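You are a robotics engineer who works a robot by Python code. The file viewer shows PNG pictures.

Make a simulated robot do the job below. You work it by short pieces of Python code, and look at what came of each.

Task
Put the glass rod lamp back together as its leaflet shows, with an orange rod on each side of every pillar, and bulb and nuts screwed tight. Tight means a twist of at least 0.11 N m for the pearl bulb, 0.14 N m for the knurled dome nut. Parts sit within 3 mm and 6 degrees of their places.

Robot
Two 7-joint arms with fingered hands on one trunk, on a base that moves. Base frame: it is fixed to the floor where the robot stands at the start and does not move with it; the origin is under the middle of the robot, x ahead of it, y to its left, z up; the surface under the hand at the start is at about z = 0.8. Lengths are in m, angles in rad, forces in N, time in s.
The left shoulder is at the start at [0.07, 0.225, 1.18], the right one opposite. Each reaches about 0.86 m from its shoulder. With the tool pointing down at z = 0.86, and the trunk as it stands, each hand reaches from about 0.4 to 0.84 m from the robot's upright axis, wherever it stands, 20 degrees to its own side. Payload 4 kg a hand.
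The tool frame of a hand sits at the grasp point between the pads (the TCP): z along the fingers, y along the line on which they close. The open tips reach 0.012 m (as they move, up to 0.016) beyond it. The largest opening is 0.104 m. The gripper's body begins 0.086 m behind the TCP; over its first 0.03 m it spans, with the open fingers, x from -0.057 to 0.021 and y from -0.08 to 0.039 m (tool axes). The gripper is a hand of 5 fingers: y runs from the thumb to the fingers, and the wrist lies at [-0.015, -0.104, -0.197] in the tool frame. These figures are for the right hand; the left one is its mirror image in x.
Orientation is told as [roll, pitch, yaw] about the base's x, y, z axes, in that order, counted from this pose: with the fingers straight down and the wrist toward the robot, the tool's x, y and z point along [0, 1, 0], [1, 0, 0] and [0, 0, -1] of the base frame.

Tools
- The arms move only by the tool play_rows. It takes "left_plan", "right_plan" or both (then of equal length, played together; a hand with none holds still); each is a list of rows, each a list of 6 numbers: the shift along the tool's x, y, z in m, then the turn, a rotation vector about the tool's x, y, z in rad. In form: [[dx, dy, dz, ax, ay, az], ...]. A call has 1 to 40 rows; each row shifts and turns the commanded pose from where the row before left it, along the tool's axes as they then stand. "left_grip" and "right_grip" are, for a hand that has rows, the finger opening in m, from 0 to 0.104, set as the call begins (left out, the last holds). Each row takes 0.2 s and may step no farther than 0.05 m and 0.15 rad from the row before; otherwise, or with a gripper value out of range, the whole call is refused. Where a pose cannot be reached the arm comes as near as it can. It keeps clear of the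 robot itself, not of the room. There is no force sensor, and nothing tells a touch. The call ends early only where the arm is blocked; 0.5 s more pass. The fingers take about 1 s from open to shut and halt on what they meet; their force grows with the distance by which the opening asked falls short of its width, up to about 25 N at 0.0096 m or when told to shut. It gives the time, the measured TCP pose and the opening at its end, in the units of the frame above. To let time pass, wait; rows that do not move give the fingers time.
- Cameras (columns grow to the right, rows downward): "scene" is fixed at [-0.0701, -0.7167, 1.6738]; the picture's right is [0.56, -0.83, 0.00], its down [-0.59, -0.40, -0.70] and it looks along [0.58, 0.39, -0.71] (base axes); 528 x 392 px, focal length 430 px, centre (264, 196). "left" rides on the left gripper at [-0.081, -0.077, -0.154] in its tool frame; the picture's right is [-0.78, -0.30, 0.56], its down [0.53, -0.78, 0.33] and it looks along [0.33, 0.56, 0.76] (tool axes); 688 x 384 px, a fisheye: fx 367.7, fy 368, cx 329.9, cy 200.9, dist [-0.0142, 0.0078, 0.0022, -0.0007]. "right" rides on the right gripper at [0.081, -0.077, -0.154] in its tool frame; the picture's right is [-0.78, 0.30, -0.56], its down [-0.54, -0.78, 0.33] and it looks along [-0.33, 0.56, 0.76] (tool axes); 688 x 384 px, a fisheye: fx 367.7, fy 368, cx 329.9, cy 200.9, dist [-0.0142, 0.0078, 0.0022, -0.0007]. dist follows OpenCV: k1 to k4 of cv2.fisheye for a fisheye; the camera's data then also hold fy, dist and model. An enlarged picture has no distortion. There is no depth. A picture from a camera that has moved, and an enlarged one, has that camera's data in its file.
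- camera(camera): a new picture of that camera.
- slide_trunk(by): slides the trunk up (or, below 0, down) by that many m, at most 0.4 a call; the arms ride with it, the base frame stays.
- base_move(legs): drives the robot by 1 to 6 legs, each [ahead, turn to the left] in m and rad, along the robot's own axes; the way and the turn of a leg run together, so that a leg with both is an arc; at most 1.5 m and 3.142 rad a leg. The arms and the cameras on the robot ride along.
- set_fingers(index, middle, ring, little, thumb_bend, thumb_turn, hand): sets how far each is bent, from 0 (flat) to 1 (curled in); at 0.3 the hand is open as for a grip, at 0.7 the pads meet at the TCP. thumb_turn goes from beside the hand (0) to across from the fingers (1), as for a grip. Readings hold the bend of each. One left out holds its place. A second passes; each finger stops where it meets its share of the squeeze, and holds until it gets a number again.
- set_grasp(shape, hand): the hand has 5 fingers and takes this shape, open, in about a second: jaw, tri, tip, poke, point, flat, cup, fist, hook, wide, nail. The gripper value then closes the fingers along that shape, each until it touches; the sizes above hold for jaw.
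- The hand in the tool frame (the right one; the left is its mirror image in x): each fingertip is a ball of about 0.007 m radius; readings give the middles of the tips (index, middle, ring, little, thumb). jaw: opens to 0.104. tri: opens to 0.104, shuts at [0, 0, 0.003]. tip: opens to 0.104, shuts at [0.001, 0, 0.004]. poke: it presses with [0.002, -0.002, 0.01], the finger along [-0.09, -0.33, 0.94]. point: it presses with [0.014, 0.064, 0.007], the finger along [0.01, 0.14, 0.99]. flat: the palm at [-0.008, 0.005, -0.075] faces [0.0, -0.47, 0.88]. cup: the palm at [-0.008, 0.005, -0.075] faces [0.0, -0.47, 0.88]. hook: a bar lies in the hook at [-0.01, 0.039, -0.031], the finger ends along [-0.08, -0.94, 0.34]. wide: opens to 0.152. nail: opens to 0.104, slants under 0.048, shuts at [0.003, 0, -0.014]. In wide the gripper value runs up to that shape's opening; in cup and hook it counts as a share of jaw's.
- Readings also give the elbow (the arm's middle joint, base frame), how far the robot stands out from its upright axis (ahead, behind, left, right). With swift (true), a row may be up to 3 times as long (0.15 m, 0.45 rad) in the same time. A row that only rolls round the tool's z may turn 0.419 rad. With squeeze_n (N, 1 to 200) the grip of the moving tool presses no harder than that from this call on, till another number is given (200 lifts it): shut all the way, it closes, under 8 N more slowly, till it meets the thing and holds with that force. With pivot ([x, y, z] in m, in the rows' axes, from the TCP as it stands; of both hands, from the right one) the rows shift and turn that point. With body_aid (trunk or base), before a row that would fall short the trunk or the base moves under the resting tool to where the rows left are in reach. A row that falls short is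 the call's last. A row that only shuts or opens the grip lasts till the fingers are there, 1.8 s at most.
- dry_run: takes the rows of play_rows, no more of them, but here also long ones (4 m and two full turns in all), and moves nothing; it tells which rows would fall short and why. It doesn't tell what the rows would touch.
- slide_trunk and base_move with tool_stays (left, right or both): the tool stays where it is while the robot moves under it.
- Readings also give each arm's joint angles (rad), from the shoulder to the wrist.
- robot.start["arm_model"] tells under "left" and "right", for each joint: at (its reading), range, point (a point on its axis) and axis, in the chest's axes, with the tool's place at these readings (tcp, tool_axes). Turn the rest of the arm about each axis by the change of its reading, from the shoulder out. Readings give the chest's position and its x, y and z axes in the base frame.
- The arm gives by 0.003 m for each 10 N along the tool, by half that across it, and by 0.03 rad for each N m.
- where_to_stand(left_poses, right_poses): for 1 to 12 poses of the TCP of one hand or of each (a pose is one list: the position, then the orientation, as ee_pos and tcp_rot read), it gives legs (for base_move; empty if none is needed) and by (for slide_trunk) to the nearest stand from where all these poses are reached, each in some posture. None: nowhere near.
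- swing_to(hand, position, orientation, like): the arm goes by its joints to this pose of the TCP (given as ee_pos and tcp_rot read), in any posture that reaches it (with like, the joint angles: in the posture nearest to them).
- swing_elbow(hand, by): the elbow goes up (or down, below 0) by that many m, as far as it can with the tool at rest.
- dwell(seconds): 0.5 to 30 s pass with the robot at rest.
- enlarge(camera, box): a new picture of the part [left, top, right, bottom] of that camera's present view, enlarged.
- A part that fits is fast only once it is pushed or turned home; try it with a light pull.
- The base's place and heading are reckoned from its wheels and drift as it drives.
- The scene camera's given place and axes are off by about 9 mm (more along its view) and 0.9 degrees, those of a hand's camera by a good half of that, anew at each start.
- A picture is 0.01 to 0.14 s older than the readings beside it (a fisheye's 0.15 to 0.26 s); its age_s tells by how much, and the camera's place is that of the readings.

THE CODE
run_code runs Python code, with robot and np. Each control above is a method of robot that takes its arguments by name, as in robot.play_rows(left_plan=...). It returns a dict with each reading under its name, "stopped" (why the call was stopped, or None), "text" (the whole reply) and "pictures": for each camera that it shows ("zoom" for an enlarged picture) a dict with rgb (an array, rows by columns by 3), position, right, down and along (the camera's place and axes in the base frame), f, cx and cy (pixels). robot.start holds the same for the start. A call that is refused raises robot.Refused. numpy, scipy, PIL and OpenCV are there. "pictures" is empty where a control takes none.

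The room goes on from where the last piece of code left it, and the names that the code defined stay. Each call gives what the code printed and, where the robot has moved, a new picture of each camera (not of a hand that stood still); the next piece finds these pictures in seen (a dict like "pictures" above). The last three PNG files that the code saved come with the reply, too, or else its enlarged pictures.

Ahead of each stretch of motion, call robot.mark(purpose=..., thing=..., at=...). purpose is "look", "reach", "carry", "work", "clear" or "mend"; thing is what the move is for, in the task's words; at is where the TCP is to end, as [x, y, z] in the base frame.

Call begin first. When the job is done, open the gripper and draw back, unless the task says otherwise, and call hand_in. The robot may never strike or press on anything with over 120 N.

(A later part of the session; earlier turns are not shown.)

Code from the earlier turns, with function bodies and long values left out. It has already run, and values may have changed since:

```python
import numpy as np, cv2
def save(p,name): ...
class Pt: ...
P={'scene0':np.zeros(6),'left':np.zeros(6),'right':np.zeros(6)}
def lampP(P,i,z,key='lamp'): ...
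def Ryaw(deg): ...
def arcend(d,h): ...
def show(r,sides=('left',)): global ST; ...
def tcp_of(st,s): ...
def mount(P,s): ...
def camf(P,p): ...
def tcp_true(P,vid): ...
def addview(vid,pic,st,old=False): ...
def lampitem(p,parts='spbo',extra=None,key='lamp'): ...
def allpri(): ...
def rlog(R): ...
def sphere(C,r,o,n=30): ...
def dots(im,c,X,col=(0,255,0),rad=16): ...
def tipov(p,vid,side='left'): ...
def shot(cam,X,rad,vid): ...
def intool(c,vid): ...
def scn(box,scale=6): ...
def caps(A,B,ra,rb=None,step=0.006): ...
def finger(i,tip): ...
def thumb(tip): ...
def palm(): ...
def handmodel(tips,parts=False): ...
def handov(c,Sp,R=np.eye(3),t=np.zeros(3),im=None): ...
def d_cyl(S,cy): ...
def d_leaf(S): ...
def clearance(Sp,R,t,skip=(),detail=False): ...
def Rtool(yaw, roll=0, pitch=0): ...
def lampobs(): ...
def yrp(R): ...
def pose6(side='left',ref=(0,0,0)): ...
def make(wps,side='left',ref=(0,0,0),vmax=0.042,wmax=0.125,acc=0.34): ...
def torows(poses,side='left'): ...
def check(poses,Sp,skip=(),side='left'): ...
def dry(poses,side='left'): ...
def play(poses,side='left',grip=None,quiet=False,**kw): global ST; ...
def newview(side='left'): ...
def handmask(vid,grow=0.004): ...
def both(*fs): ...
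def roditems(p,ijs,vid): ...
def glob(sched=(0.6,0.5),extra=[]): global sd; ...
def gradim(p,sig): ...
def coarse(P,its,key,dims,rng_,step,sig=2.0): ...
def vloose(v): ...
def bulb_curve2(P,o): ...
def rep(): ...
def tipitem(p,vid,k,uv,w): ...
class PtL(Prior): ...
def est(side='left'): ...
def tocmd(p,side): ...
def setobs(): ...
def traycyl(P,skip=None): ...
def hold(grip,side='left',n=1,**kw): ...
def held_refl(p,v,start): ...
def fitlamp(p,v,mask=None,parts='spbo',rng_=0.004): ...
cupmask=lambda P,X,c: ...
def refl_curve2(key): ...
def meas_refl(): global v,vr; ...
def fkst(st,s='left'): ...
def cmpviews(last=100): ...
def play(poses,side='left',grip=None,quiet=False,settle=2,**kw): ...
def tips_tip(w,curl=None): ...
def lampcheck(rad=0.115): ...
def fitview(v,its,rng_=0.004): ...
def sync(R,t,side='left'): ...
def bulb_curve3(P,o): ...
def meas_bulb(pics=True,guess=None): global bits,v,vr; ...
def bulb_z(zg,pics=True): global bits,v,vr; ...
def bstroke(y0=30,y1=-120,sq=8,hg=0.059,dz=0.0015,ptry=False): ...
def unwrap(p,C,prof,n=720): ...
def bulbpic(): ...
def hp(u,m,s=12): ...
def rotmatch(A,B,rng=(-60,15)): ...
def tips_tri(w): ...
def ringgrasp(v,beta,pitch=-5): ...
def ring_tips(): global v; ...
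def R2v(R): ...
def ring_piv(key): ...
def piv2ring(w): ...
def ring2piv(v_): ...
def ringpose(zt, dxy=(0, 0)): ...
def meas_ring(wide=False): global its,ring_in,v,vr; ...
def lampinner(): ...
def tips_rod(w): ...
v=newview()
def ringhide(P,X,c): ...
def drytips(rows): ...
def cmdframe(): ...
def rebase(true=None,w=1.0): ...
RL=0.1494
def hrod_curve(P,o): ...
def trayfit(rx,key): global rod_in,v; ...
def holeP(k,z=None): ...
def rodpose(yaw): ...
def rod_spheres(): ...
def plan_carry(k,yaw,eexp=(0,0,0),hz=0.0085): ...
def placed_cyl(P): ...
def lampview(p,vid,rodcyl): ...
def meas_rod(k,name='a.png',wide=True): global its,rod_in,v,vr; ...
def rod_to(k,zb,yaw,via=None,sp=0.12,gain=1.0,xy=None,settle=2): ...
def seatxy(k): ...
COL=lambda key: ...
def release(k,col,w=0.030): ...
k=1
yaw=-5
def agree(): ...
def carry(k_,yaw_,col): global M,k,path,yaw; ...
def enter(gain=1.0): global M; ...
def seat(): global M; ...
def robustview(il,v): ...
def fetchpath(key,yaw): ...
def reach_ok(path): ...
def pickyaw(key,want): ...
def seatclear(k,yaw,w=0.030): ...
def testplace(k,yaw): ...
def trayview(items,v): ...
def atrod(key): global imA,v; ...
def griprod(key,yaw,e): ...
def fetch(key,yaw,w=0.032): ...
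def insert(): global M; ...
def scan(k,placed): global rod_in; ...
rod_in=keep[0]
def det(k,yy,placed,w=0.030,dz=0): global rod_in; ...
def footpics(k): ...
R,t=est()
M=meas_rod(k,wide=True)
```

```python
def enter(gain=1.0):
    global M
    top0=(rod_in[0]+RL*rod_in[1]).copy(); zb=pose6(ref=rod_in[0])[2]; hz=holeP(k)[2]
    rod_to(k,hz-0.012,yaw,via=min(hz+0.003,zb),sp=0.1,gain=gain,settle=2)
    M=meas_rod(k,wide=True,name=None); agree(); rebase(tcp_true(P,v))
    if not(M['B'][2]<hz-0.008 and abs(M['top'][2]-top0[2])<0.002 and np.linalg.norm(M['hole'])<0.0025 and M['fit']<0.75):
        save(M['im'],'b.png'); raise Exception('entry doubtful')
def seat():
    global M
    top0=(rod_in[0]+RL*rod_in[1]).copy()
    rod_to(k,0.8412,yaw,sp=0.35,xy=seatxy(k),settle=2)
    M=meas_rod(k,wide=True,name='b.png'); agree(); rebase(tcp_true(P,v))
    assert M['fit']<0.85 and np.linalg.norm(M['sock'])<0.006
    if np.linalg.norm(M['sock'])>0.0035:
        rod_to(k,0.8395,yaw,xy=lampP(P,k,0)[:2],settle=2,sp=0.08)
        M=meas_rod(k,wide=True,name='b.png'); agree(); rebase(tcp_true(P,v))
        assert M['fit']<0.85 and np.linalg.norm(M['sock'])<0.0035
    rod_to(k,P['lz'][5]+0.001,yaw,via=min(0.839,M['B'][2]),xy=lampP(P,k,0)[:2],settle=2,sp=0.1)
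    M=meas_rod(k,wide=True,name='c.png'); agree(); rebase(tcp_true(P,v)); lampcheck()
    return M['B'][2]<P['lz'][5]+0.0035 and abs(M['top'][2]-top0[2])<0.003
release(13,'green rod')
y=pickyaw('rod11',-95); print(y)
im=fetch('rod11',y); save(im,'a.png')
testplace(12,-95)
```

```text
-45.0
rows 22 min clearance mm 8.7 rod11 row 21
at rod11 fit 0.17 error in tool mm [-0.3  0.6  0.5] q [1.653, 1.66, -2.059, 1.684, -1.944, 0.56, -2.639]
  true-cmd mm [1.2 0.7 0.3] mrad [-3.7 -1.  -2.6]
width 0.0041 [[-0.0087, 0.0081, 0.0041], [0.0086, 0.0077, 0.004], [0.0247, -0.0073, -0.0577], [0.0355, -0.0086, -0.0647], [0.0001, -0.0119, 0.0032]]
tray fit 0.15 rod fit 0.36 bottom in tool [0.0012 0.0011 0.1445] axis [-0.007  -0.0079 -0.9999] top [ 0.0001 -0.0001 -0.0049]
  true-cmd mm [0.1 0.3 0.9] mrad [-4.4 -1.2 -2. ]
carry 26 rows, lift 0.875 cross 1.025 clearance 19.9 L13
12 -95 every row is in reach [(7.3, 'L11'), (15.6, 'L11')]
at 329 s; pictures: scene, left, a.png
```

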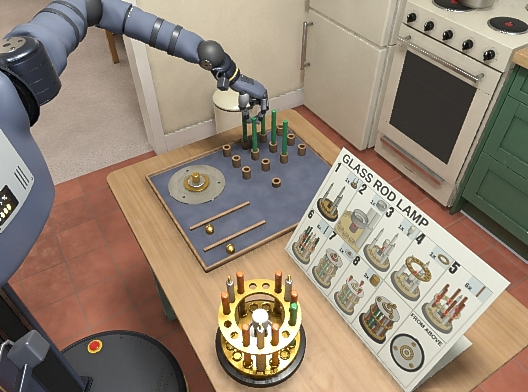

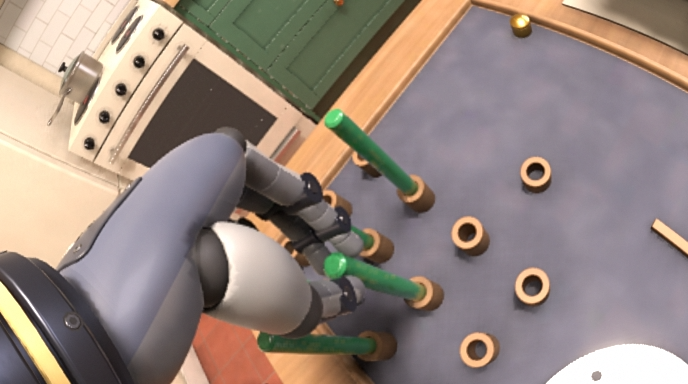

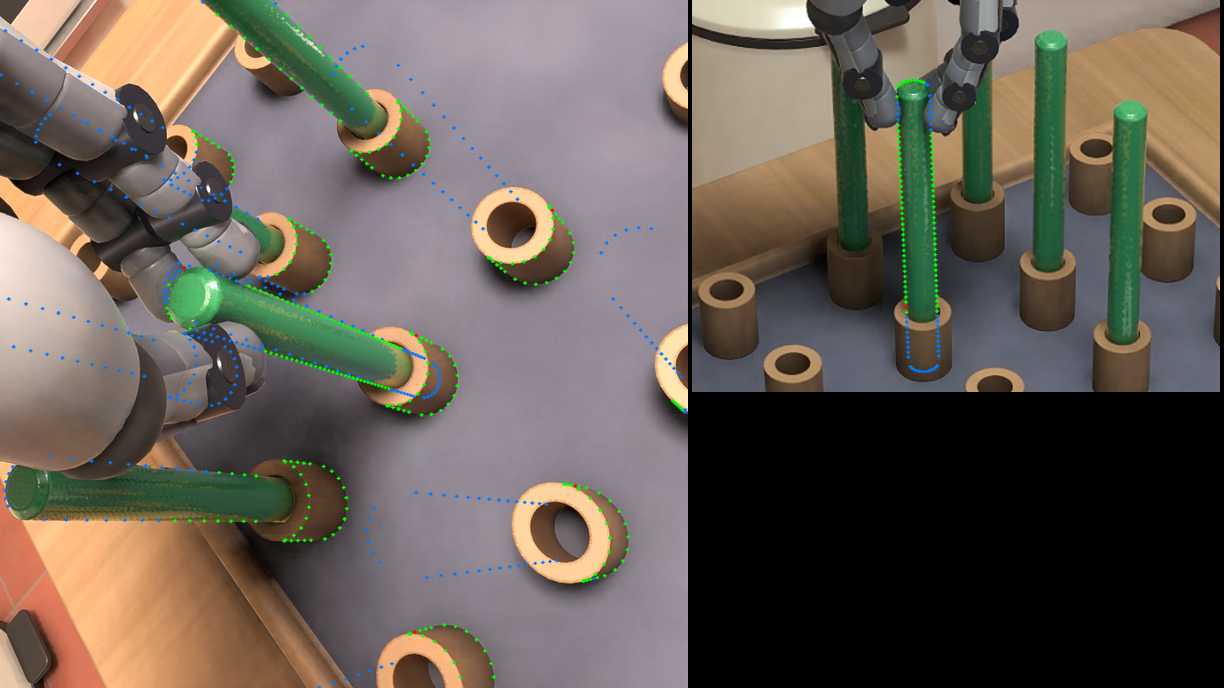

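```python
carry(12,-95,'green rod')
assert all((a[1] or 0)<0.75 for a in agree())
ok=insert()
```

```text
carry 26 rows, lift 0.875 cross 1.025 clearance 19.9 L13
fits 0.19 0.21 0.41 [107, 105, 83] | bottom over ring 7.9 over plate 95.7 | hole off [-2.6  1.5] socket off [-5.1  3.6] tilt [ 1.08 -1.  ] | top in tool [-0.8  0.8 -6.2]
views [(107, 0.29), (105, 0.51), (83, 0.48)]
  true-cmd mm [ 0.7 -0.3 -1.2] mrad [1.4 1.3 5. ]
q [1.716, 0.309, -1.82, 1.677, -2.005, 0.897, -2.169] rod_in (array([-0.0038, -0.005 ,  0.143 ]), array([ 0.02  ,  0.0388, -0.999 ]))
views [(107, 0.29), (105, 0.51), (83, 0.48)]
room [(6.4, 'L13'), (16.8, 'L11')]
fits 0.19 0.21 0.43 [106, 104, 85] | bottom over ring 3.9 over plate 91.8 | hole off [0.1 0.8] socket off [-0.8  1.3] tilt [-0.01 -0.  ] | top in tool [-0.5  1.  -5.8]
views [(106, 0.35), (104, 0.47), (85, 0.78)]
  true-cmd mm [ 1.   0.7 -0.4] mrad [2.5 0.5 2.9]
fits 0.17 0.21 0.51 [88, 84, 77] | bottom over ring -11.4 over plate 76.5 | hole off [-1.   0.4] socket off [-1.9  1.1] tilt [-0.02 -0.07] | top in tool [-0.7  0.9 -6. ]
views [(88, 0.24), (84, 0.64), (77, 0.63)]
  true-cmd mm [0.2 0.4 0.1] mrad [3.  0.9 1. ]
fits 0.17 0.21 0.61 [54, 40, 33, 14, 14, 0] | bottom over ring -74.5 over plate 13.5 | hole off [0.1 0.8] socket off [-0.5  1.5] tilt [-0.16 -0.07] | top in tool [-0.6  0.9 -6.1]
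views [(54, 0.5), (40, 0.78), (33, 0.6), (14, 1.46), (14, 0.81), (0, None)]
  true-cmd mm [-0.4  1.2  2. ] mrad [ 3.7  0.  -0.1]
ring moved mm/mrad [ 0.29  0.   -0.02 -0.03  0.07  3.98]
fits 0.31 0.32 0.68 [40, 30, 24, 12, 7, 0] | bottom over ring -87.0 over plate 0.9 | hole off [2.3 0.8] socket off [3.4 2.3] tilt [-1.01 -0.62] | top in tool [-1.1  0.9 -6.7]
views [(40, 1.13), (30, 0.62), (24, 0.52), (12, 0.77), (7, 0.15), (0, None)]
  true-cmd mm [0.7 1.8 0.7] mrad [ 3.3 -3.6 -1.9]
lamp shift mm/mrad [-0.05  0.08  0.04] med 0.31
seated True
at 340 s; pictures: scene, left, a.png, b.png, c.png
```

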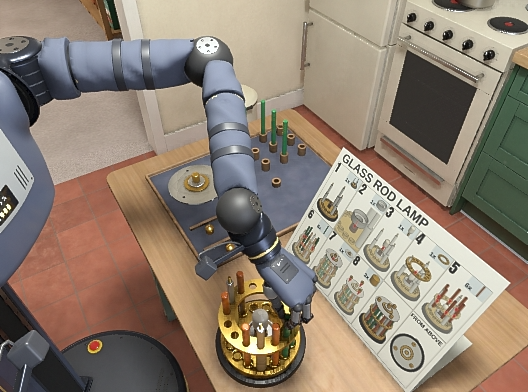

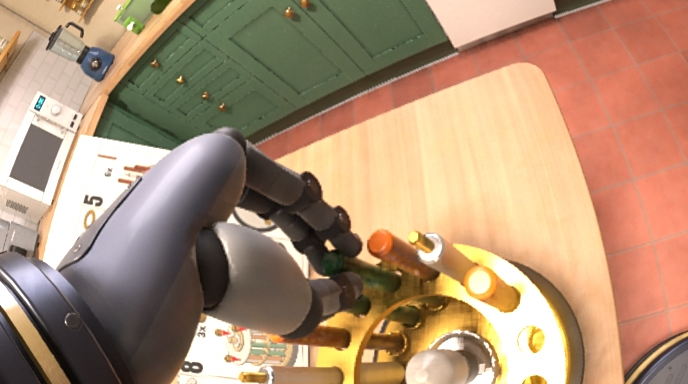

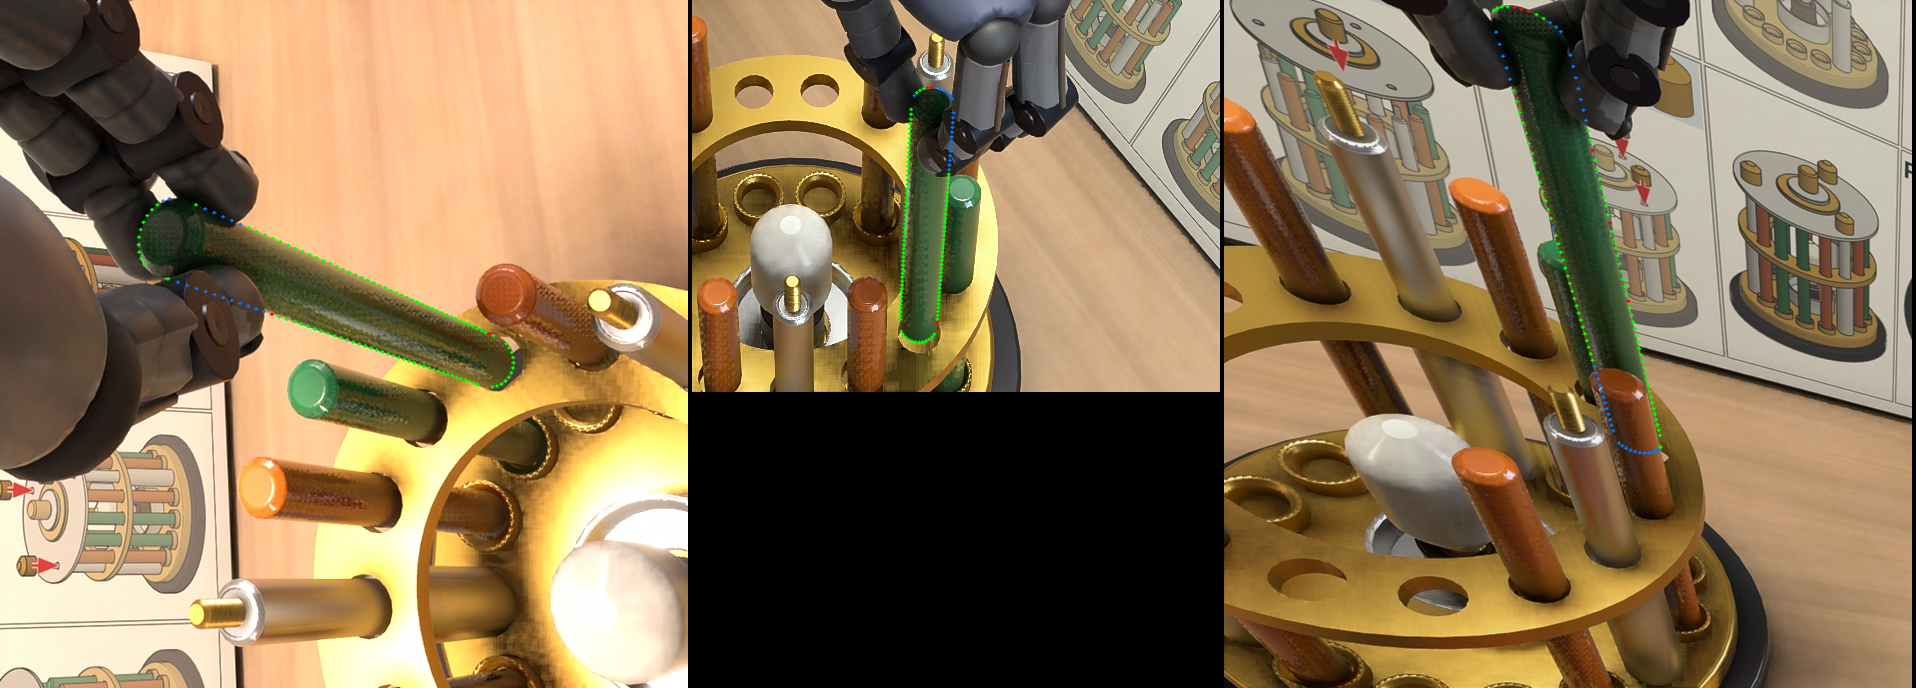

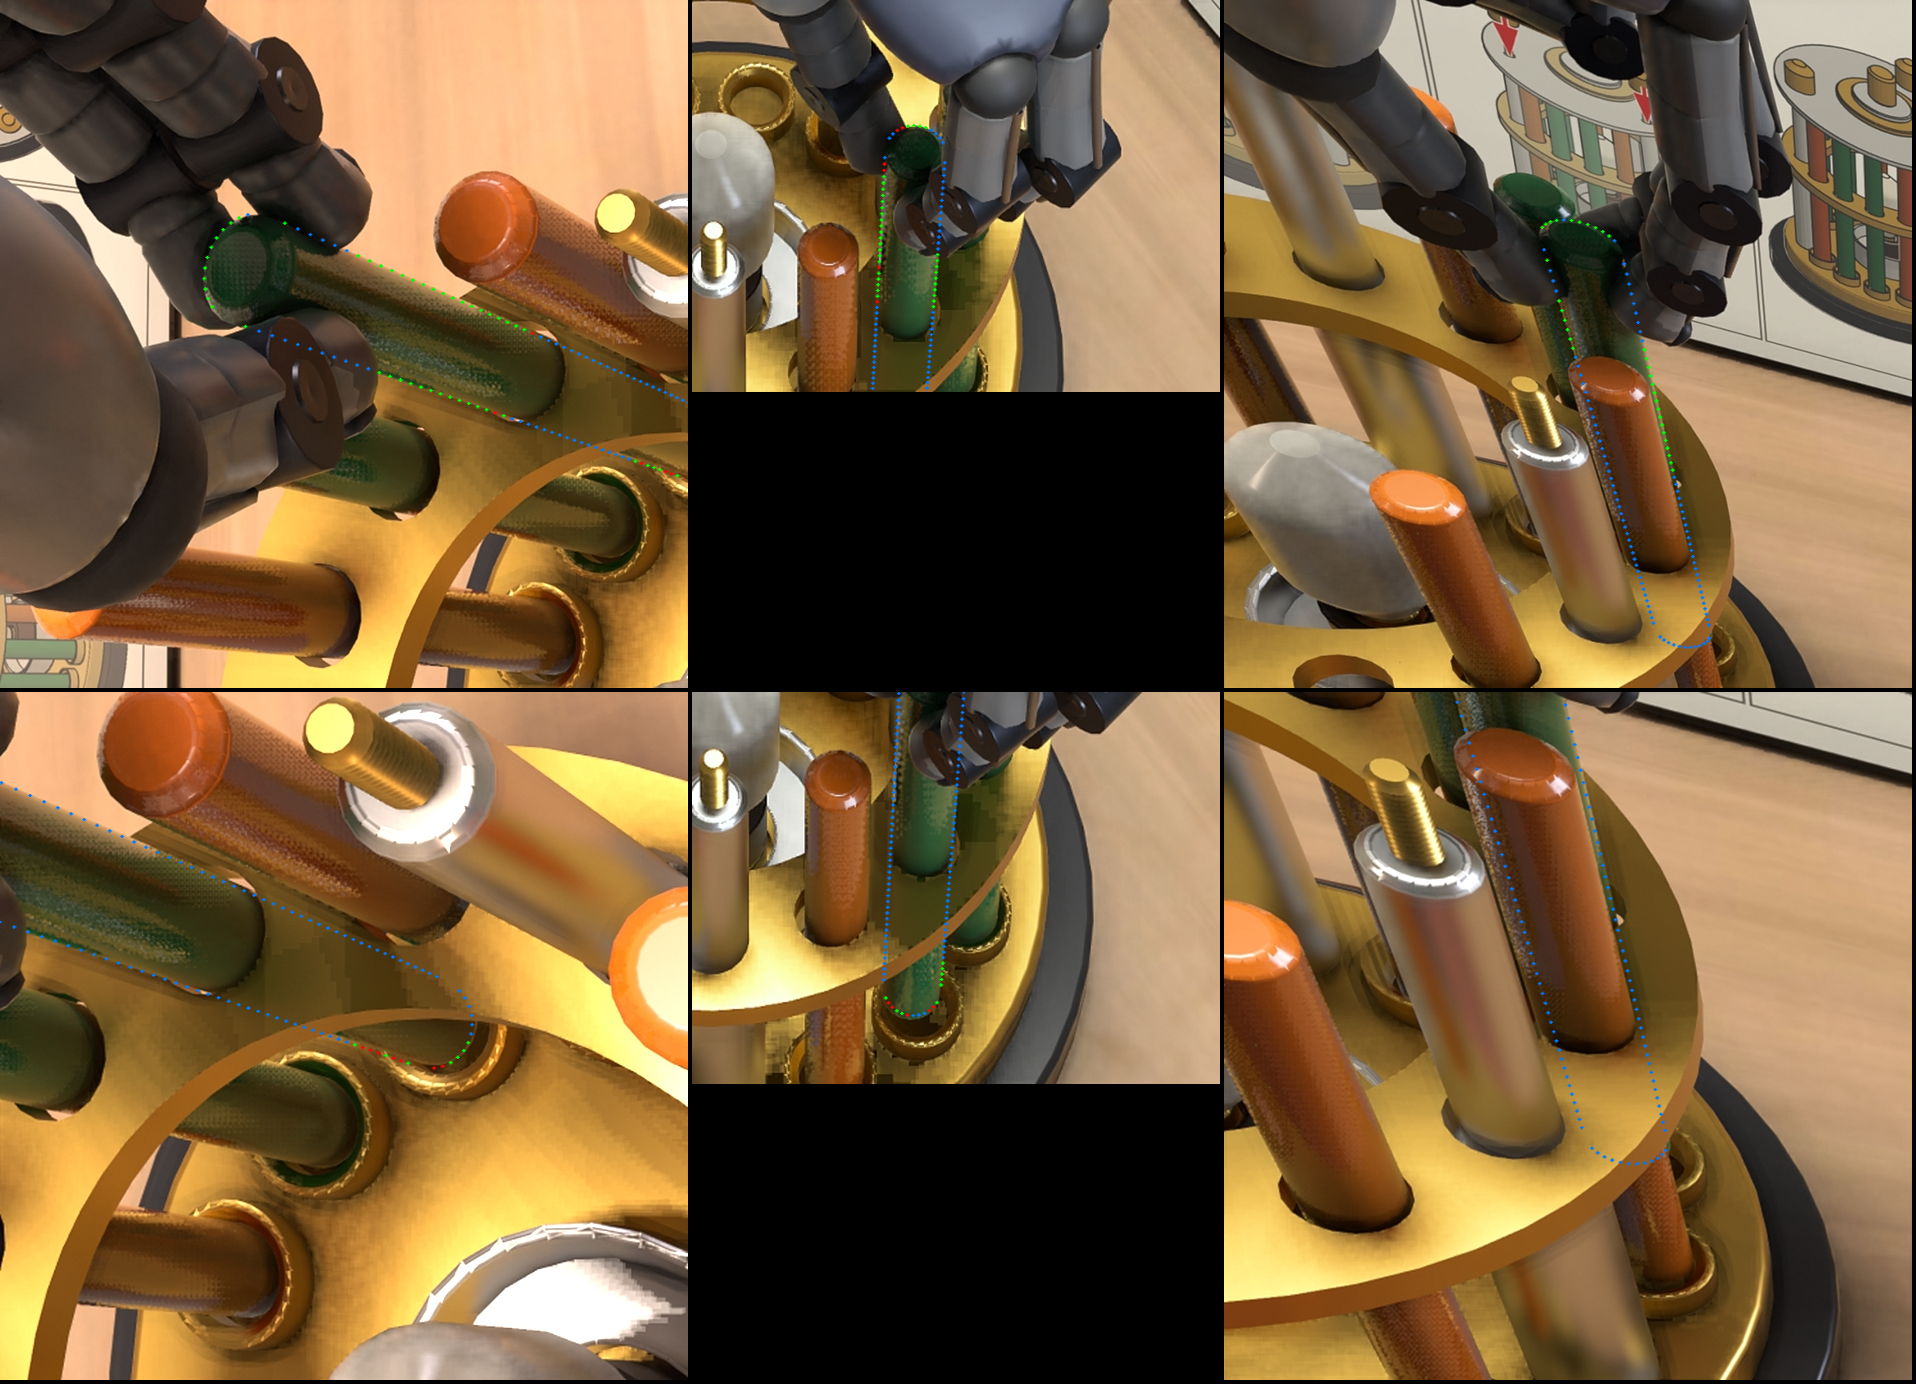

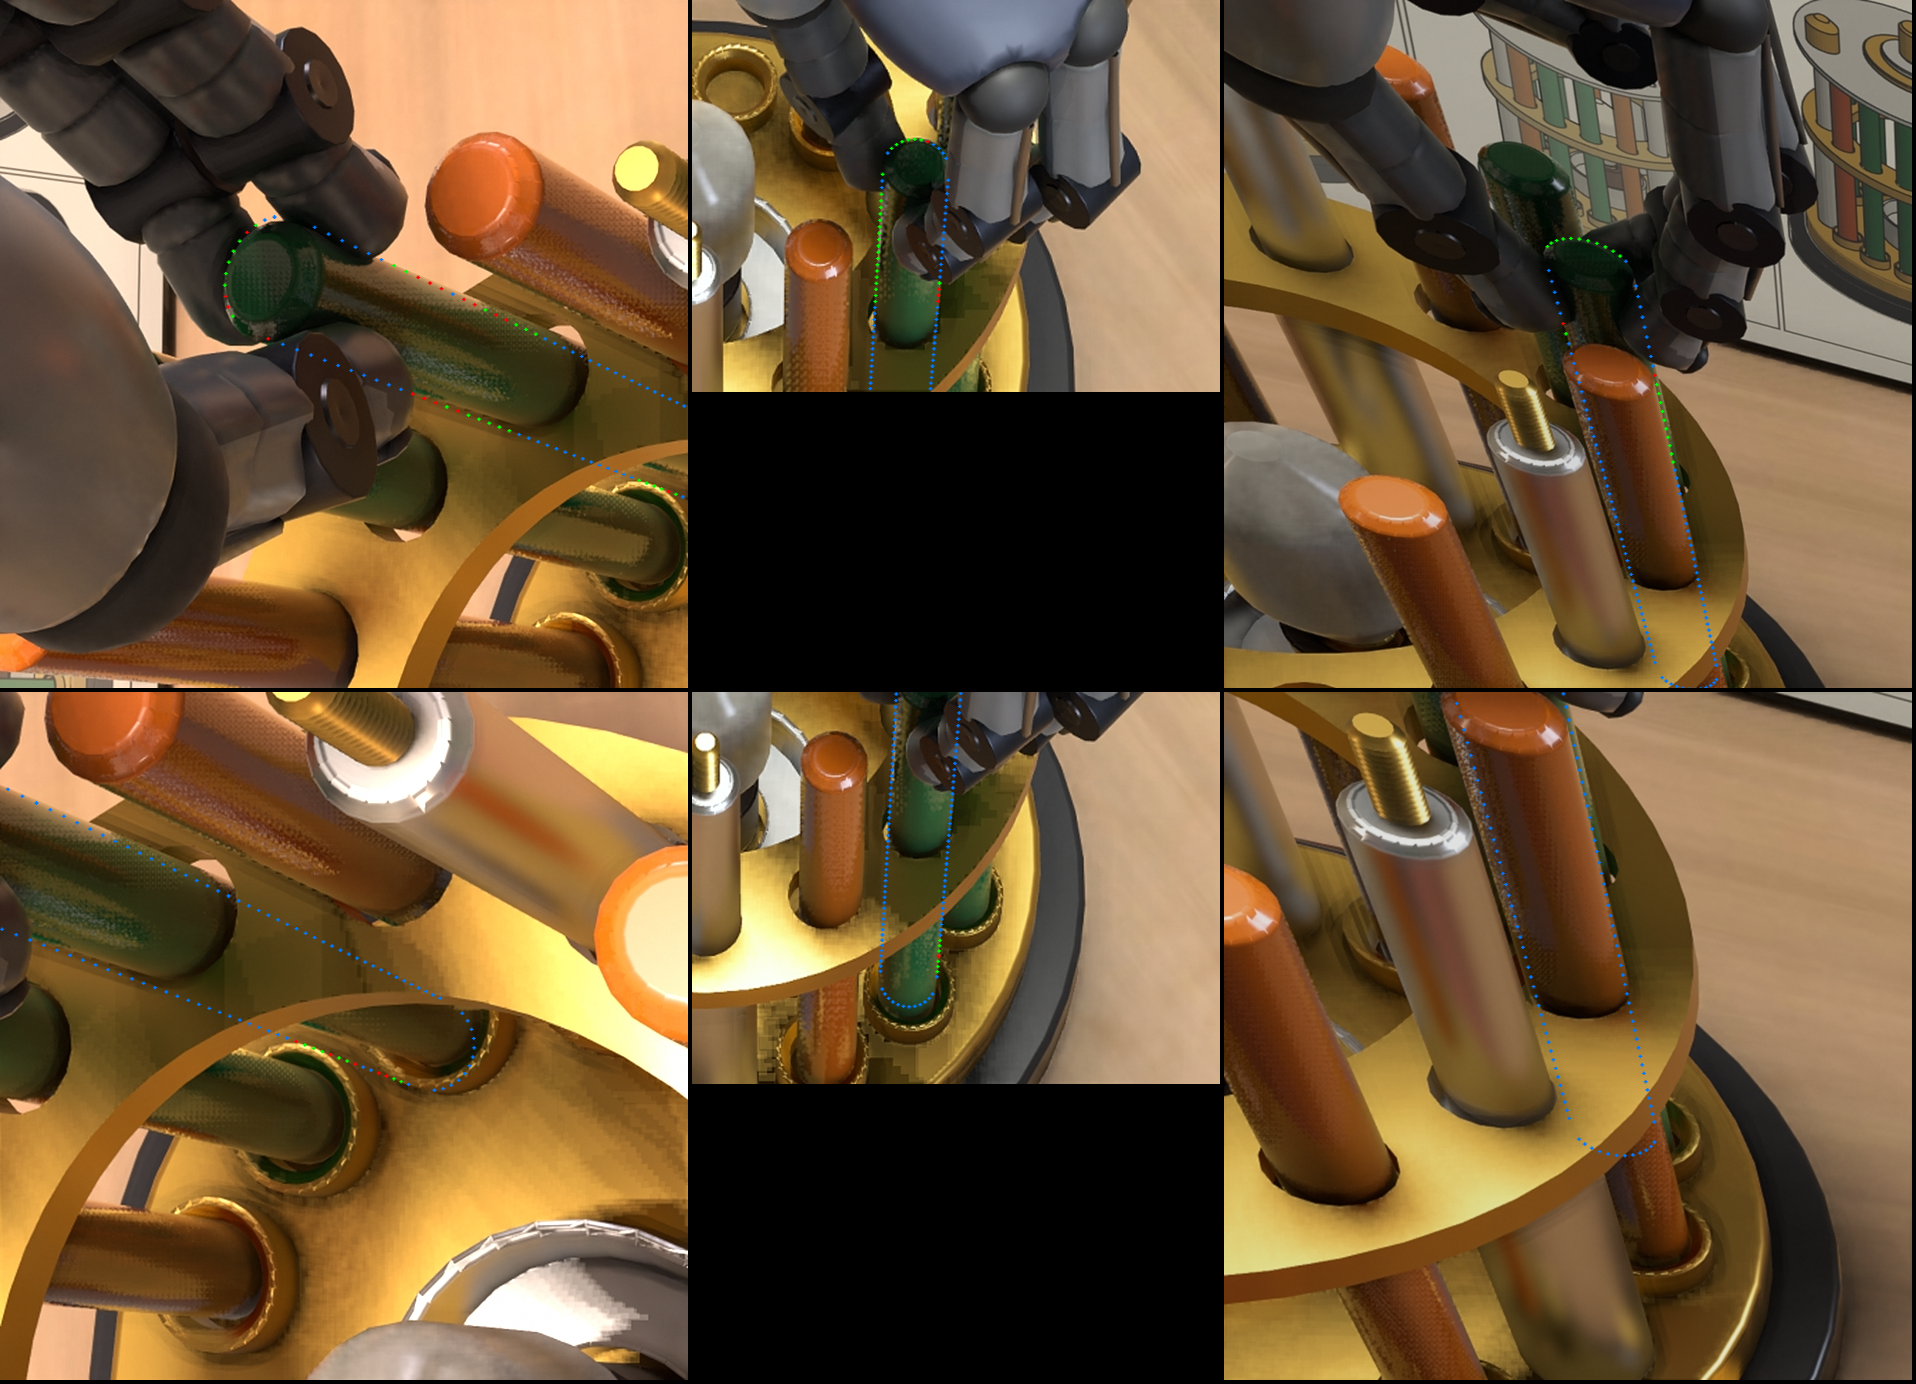

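```python
def small(im,s=0.6): return cv2.resize(im,None,fx=s,fy=s,interpolation=cv2.INTER_AREA)
def seat():
    global M
    top0=(rod_in[0]+RL*rod_in[1]).copy()
    def look_(wide,lim):
        global M
        M=meas_rod(k,wide=wide,name=None); agree(); rebase(tcp_true(P,v))
        if not(M['fit']<0.85 and np.linalg.norm(M['sock'])<lim): save(M['im'],'b.png'); raise Exception('foot doubtful')
    rod_to(k,0.8412,yaw,sp=0.35,xy=seatxy(k),settle=2)
    r0=rod_in; cands=[]
    for wd in (False,True):
        globals()['rod_in']=r0; M=meas_rod(k,wide=wd,name=None); cands.append((M['fit']-0.002*sum(M['n']),M,rod_in,v))
    _,M,ri,vv=min(cands,key=lambda c:c[0]); globals()['rod_in']=ri; globals()['v']=vv; rebase(tcp_true(P,v)); imB=M['im']
    if not(M['fit']<0.85 and np.linalg.norm(M['sock'])<0.006): save(M['im'],'b.png'); raise Exception('foot doubtful')
    if np.linalg.norm(M['sock'])>0.0035:
        rod_to(k,0.8395,yaw,xy=lampP(P,k,0)[:2],settle=2,sp=0.08); look_(False,0.0035)
    rod_to(k,P['lz'][5]+0.001,yaw,via=min(0.839,M['B'][2]),xy=lampP(P,k,0)[:2],settle=2,sp=0.1)
    M=meas_rod(k,wide=False,name=None); agree(); rebase(tcp_true(P,v)); lampcheck(); save(small(M['im']),'c.png')
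    return M['B'][2]<P['lz'][5]+0.0035 and abs(M['top'][2]-top0[2])<0.003
release(12,'green rod')
y=pickyaw('rod10',-110); print(y)
im=fetch('rod10',y); save(small(im),'a.png')
for yy in (-105,-110,-115): testplace(3,yy)
```

```text
-35.0
rows 24 min clearance mm 8.2 rod10 row 23
at rod10 fit 0.15 error in tool mm [0.3 1.8 0.6] q [1.714, 1.752, -2.093, 1.66, -1.993, 0.613, -2.552]
  true-cmd mm [-0.7  0.3  0.6] mrad [ 0.9  5.3 -1.8]
width 0.006 [[-0.0088, 0.0091, 0.0043], [0.0083, 0.0087, 0.004], [0.0249, -0.0067, -0.0569], [0.0361, -0.0078, -0.0625], [-0.0008, -0.0122, 0.0026]]
tray fit 0.14 rod fit 0.65 bottom in tool [0.0019 0.0024 0.1453] axis [-0.0088 -0.0186 -0.9998] top [ 0.0006 -0.0004 -0.0041]
  true-cmd mm [ 0.1 -0.6  1.3] mrad [-0.   4.8 -1.6]
carry 21 rows, lift 0.875 cross 0.965 clearance 18.7 L4
3 -105 every row is in reach [(8.4, 'L4'), (8.1, 'L1')]
carry 21 rows, lift 0.875 cross 0.965 clearance 18.3 L4
3 -110 every row is in reach [(7.3, 'L4'), (11.4, 'L1')]
carry 21 rows, lift 0.875 cross 0.965 clearance 17.9 L4
3 -115 every row is in reach [(6.1, 'L4'), (14.8, 'L1')]
at 349 s; pictures: scene, left, a.png
```

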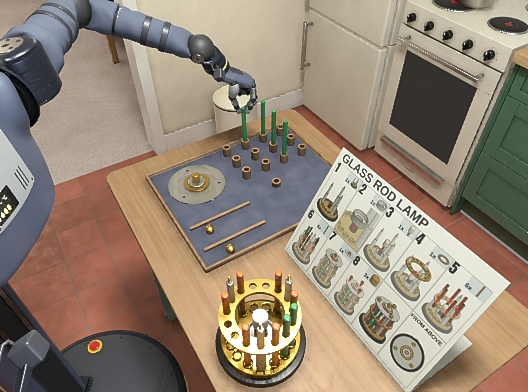

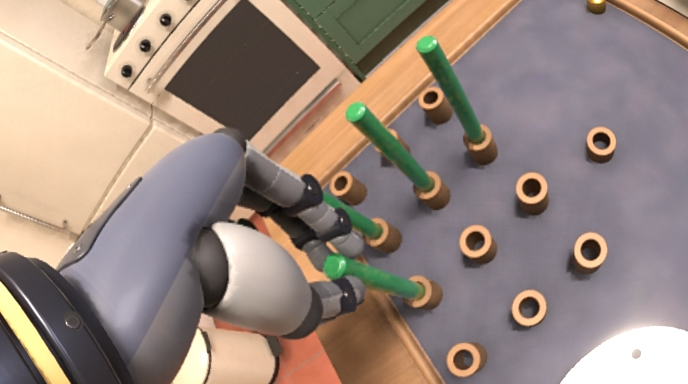

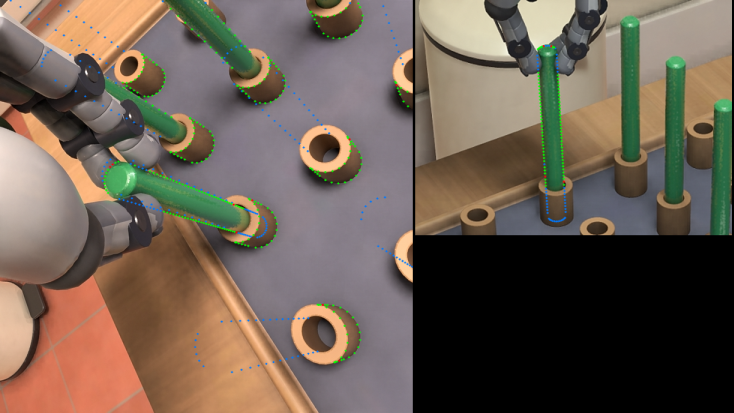

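```python
carry(3,-108,'green rod'); save(small(M['im']),'a.png')
assert all((a[1] or 0)<0.75 for a in agree())
ok=insert()
```

```text
carry 21 rows, lift 0.875 cross 0.965 clearance 18.4 L4
fits 0.21 0.20 0.47 [108, 93, 0] | bottom over ring 9.8 over plate 97.7 | hole off [ 2.1 -2.1] socket off [ 1.8 -3. ] tilt [0.2  0.84] | top in tool [ 0.2  0.6 -5.1]
views [(108, 0.6), (93, 0.26), (0, None)]
  true-cmd mm [2.4 1.1 0.5] mrad [ 3.5  0.8 -1.9]
q [1.745, 0.705, -1.815, 2.042, -1.904, 0.826, -2.491] rod_in (array([-0.0004,  0.0002,  0.1443]), array([ 0.004 ,  0.0021, -1.    ]))
views [(108, 0.6), (93, 0.26), (0, None)]
room [(7.6, 'L4'), (9.8, 'L1')]
fits 0.16 0.19 0.31 [90, 74, 0] | bottom over ring -11.0 over plate 76.9 | hole off [-0.7 -0.4] socket off [0.1 0.5] tilt [-0.56 -0.35] | top in tool [ 0.1  1.  -5.8]
views [(90, 0.51), (74, 0.16), (0, None)]
  true-cmd mm [0.6 0.4 1. ] mrad [ 0.9  1.5 -1.6]
fits 0.16 0.19 0.57 [42, 28, 18, 5, 29, 11] | bottom over ring -77.5 over plate 10.4 | hole off [-0.6  0.2] socket off [-0.1  1.2] tilt [-0.26 -0.36] | top in tool [ 0.3  1.5 -5.3]
fits 0.16 0.18 0.56 [43, 28, 18, 5, 29, 11] | bottom over ring -77.5 over plate 10.4 | hole off [-0.5  0.2] socket off [-0.1  1.2] tilt [-0.27 -0.37] | top in tool [ 0.3  1.5 -5.3]
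  true-cmd mm [-0.5  1.1 -0. ] mrad [ 1.8 -0.5 -1. ]
fits 0.14 0.18 0.68 [37, 23, 17, 4, 26, 5] | bottom over ring -86.9 over plate 1.0 | hole off [1.  0.2] socket off [0.7 0.9] tilt [ 0.26 -0.2 ] | top in tool [ 0.4  1.5 -5. ]
views [(37, 0.94), (23, 0.69), (17, 0.35), (4, 0.08), (26, 0.88), (5, 1.32)]
  true-cmd mm [0.7 1.4 0.4] mrad [ 4.2  2.6 -0.4]
lamp shift mm/mrad [-0.04  0.1  -0.16] med 0.33
seated True
at 360 s; pictures: scene, left, a.png, c.png
```

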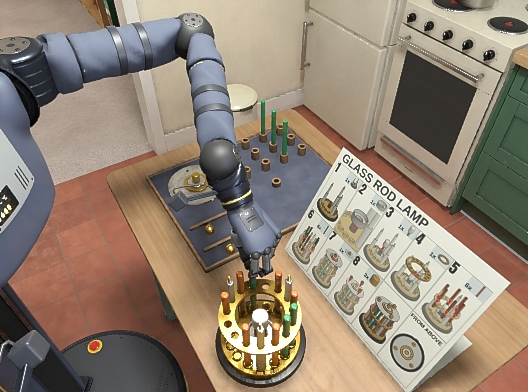

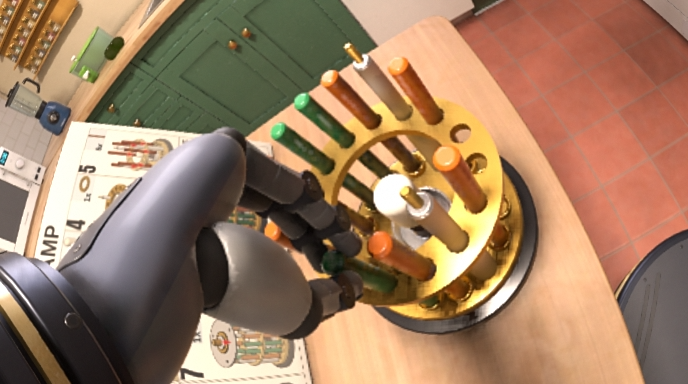

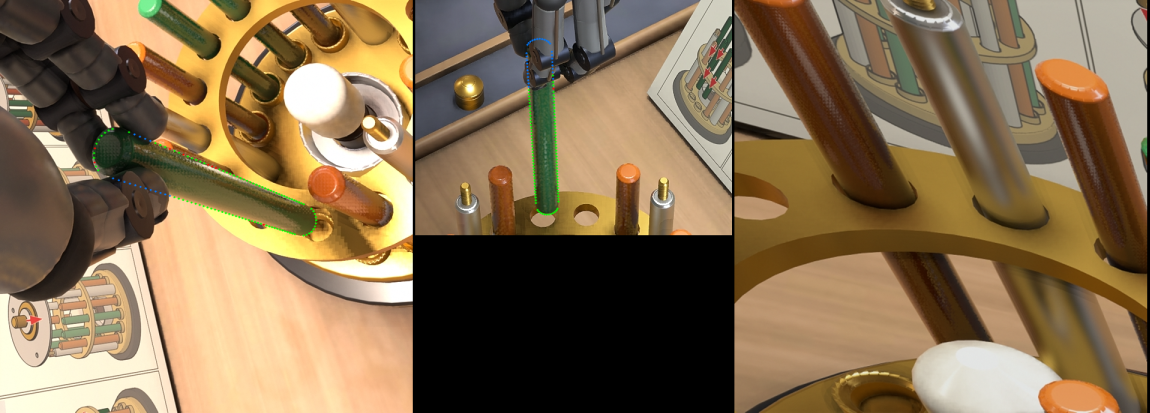

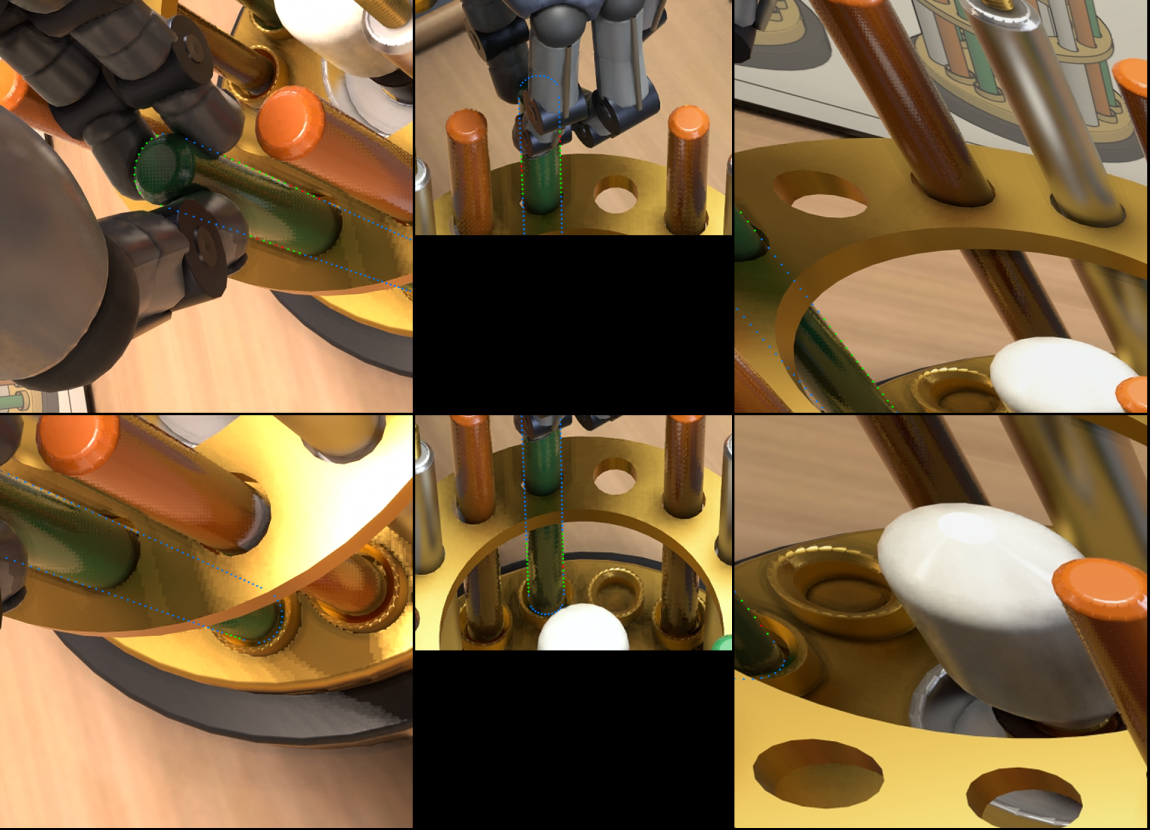

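```python
release(3,'green rod')
y=pickyaw('rod22',-72); print(y)
im=fetch('rod22',y); save(small(im),'a.png')
for yy in (-66,-72,-78): testplace(7,yy)
```

```text
-45.0
rows 20 min clearance mm 7.9 L3 row 0
at rod22 fit 0.2 error in tool mm [-0.1 -0.8 -0.6] q [1.492, 1.377, -1.916, 1.431, -1.88, 0.548, -2.59]
  true-cmd mm [ 0.9 -0.9 -1. ] mrad [-0.7 -0.4  3.2]
width 0.0051 [[-0.0091, 0.0066, 0.0043], [0.0092, 0.0077, 0.0031], [0.0249, -0.0062, -0.0611], [0.0356, -0.0077, -0.0673], [-0.0002, -0.0122, 0.0031]]
tray fit 0.14 rod fit 0.48 bottom in tool [ 0.0009 -0.002   0.1421] axis [-0.0044  0.0169 -0.9998] top [ 0.0002  0.0005 -0.0073]
  true-cmd mm [ 1.3 -1.  -1. ] mrad [-0.7 -0.9  3.1]
carry 25 rows, lift 0.875 cross 1.025 clearance 19.2 L6
7 -66 every row is in reach [(7.7, 'L6'), (9.9, 'L9')]
carry 25 rows, lift 0.875 cross 1.025 clearance 19.4 L6
7 -72 every row is in reach [(8.9, 'L6'), (7.9, 'L9')]
carry 25 rows, lift 0.875 cross 1.025 clearance 19.7 L6
7 -78 every row is in reach [(8.5, 'L6'), (6.5, 'L9')]
at 369 s; pictures: scene, left, a.png
```

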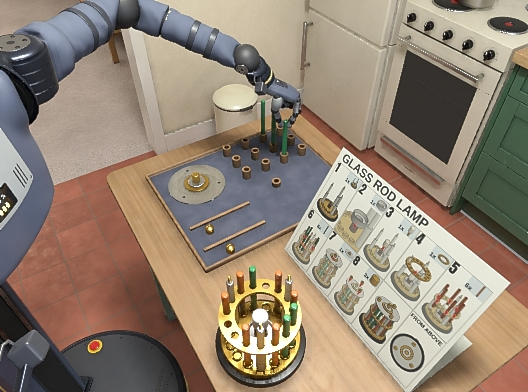

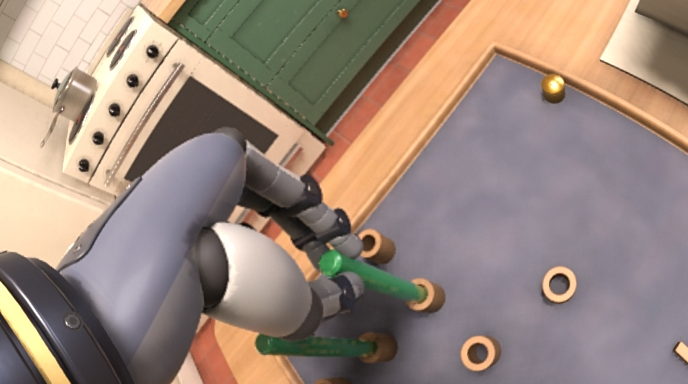

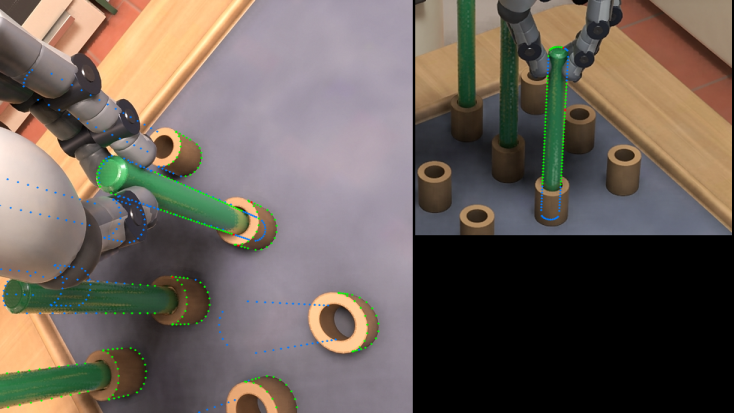

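```python
carry(7,-69,'green rod'); save(small(M['im']),'a.png')
assert all((a[1] or 0)<0.75 for a in agree())
ok=insert()
```

```text
carry 25 rows, lift 0.875 cross 1.025 clearance 19.3 L6
fits 0.21 0.20 0.38 [103, 104, 59] | bottom over ring 8.6 over plate 96.6 | hole off [-0.2  0.8] socket off [-0.1  1.4] tilt [-0.05 -0.  ] | top in tool [ 0.4  0.9 -8.2]
views [(103, 0.39), (104, 0.3), (59, 0.51)]
  true-cmd mm [-1.  1. -0.] mrad [1.9 0.9 2.1]
q [1.759, 0.239, -1.81, 2.084, -2.196, 1.422, -1.349] rod_in (array([ 0.0001, -0.005 ,  0.1411]), array([ 0.0019,  0.0398, -0.9992]))
views [(103, 0.39), (104, 0.3), (59, 0.51)]
room [(8.2, 'L6'), (8.9, 'L9')]
fits 0.17 0.22 0.40 [82, 86, 60] | bottom over ring -13.1 over plate 74.9 | hole off [-0.1 -0.8] socket off [-0.2 -0. ] tilt [ 0.08 -0.09] | top in tool [ 0.5  1.1 -7.9]
views [(82, 0.29), (86, 0.39), (60, 0.75)]
  true-cmd mm [-1.1 -0.2 -1.1] mrad [ 1.8 -0.1  1.2]
fits 0.18 0.17 0.65 [54, 38, 51, 26, 0, 27] | bottom over ring -74.0 over plate 14.0 | hole off [1.  0.7] socket off [1.  1.3] tilt [0.04 0.03] | top in tool [ 0.2  0.9 -8.3]
fits 0.20 0.18 0.62 [53, 38, 51, 26, 0, 27] | bottom over ring -74.0 over plate 14.0 | hole off [1.  0.7] socket off [1.  1.3] tilt [0.04 0.03] | top in tool [ 0.2  0.9 -8.3]
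  true-cmd mm [0.3 0.8 0.5] mrad [2.5 1.5 0.1]
fits 0.21 0.19 0.53 [37, 31, 35, 23, 2, 20] | bottom over ring -87.2 over plate 0.7 | hole off [-0.3 -1. ] socket off [ 0.  -0.5] tilt [-0.23  0.  ] | top in tool [-0.1  0.7 -8.5]
views [(37, 0.56), (31, 0.4), (35, 0.41), (23, 0.84), (2, 0.5), (20, 0.33)]
  true-cmd mm [ 0.2  0.2 -0.2] mrad [ 2.6  3.6 -1.6]
lamp shift mm/mrad [-0.06  0.04 -0.57] med 0.35
seated True
at 380 s; pictures: scene, left, a.png, c.png
```

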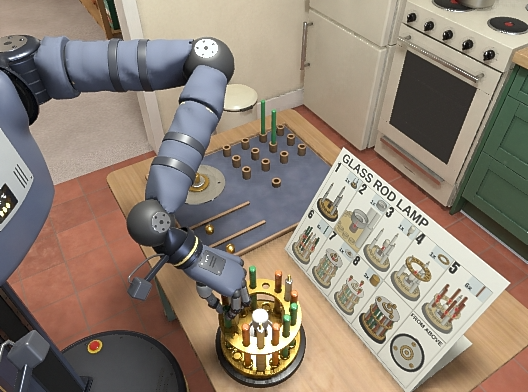

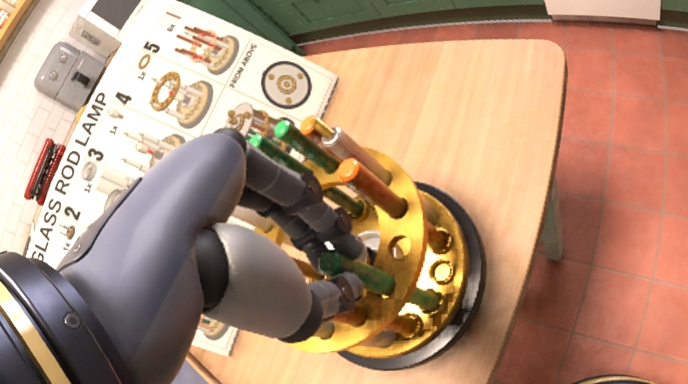

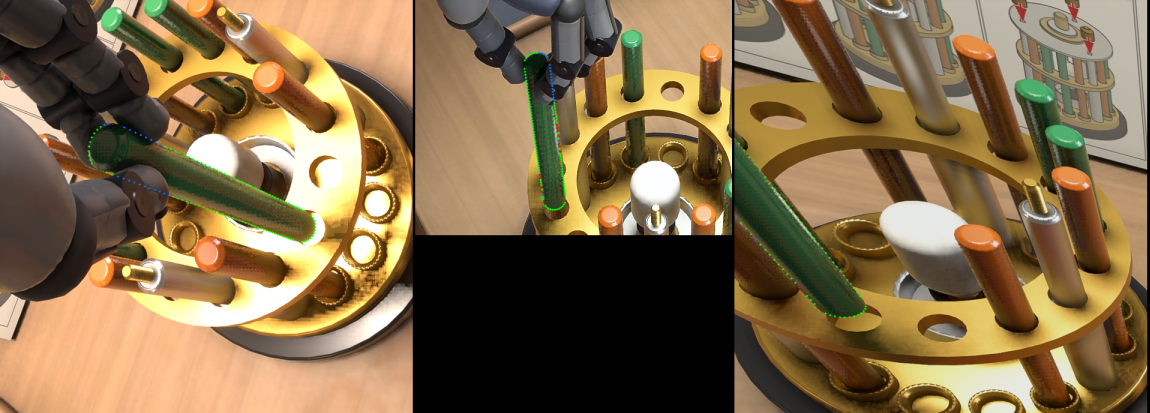

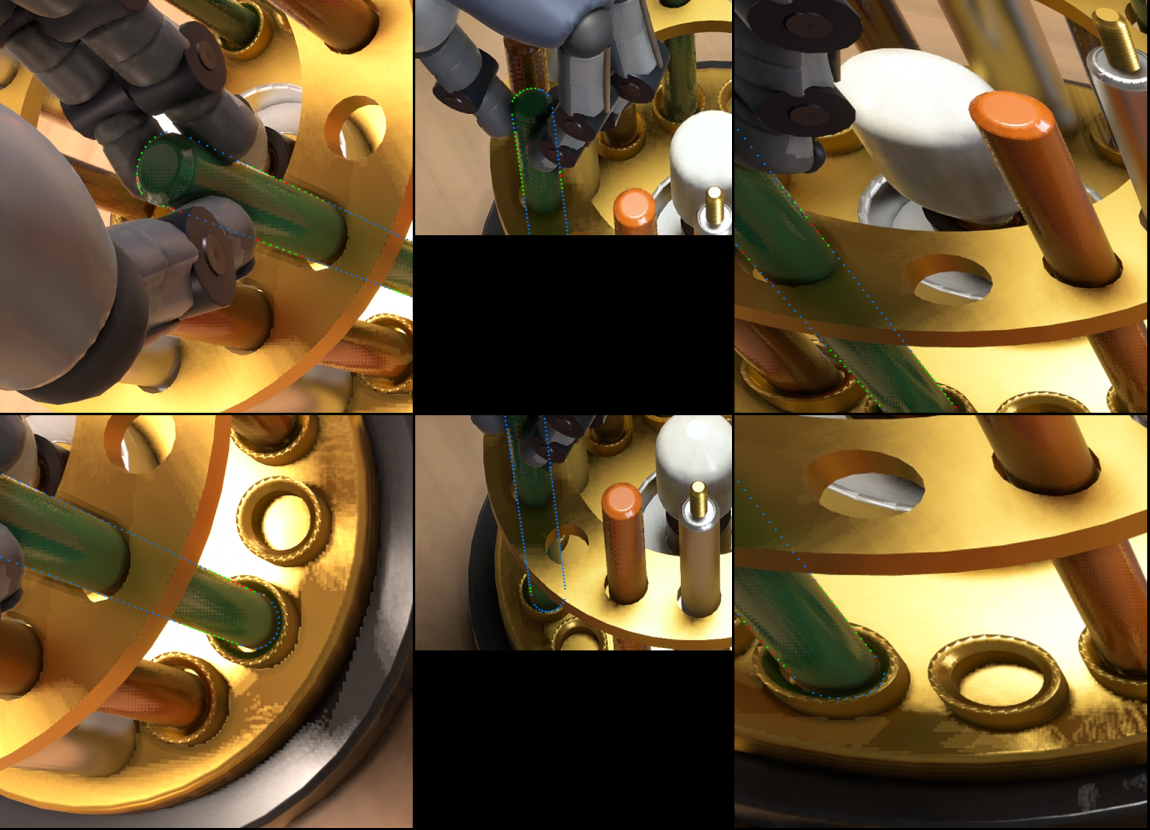

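```python
release(7,'green rod')
y=pickyaw('rod21',-16); print(y)
im=fetch('rod21',y); save(small(im),'a.png')
for yy in (-10,-13,-16,-19): testplace(8,yy)
```

```text
-16.0
rows 23 min clearance mm 9.0 L7 row 0
at rod21 fit 0.12 error in tool mm [-0.6 -2.1  0.9] q [1.593, 1.417, -2.028, 1.487, -2.206, 0.785, -1.913]
  true-cmd mm [2.5 0.  0.9] mrad [2.5 2.  3. ]
width 0.0049 [[-0.0089, 0.007, 0.0043], [0.0084, 0.0068, 0.0032], [0.025, -0.0067, -0.0593], [0.0356, -0.0083, -0.0648], [0.0004, -0.0137, 0.0029]]
tray fit 0.11 rod fit 0.33 bottom in tool [ 0.0009 -0.002   0.1445] axis [-0.0032  0.0069 -1.    ] top [ 0.0004 -0.0009 -0.0049]
  true-cmd mm [ 2.7 -1.7  1.2] mrad [2.3 1.5 2.8]
carry 25 rows, lift 0.875 cross 1.005 clearance 17.4 L7
8 -10 every row is in reach [(2.9, 'L9'), (9.4, 'L7')]
carry 25 rows, lift 0.875 cross 1.005 clearance 17.6 L7
8 -13 every row is in reach [(2.3, 'L9'), (10.1, 'L9')]
carry 25 rows, lift 0.875 cross 1.005 clearance 17.7 L7
8 -16 every row is in reach [(1.6, 'L9'), (8.9, 'L9')]
carry 25 rows, lift 0.875 cross 1.005 clearance 17.8 L7
8 -19 every row is in reach [(1.0, 'L9'), (7.6, 'L9')]
at 389 s; pictures: scene, left, a.png
```

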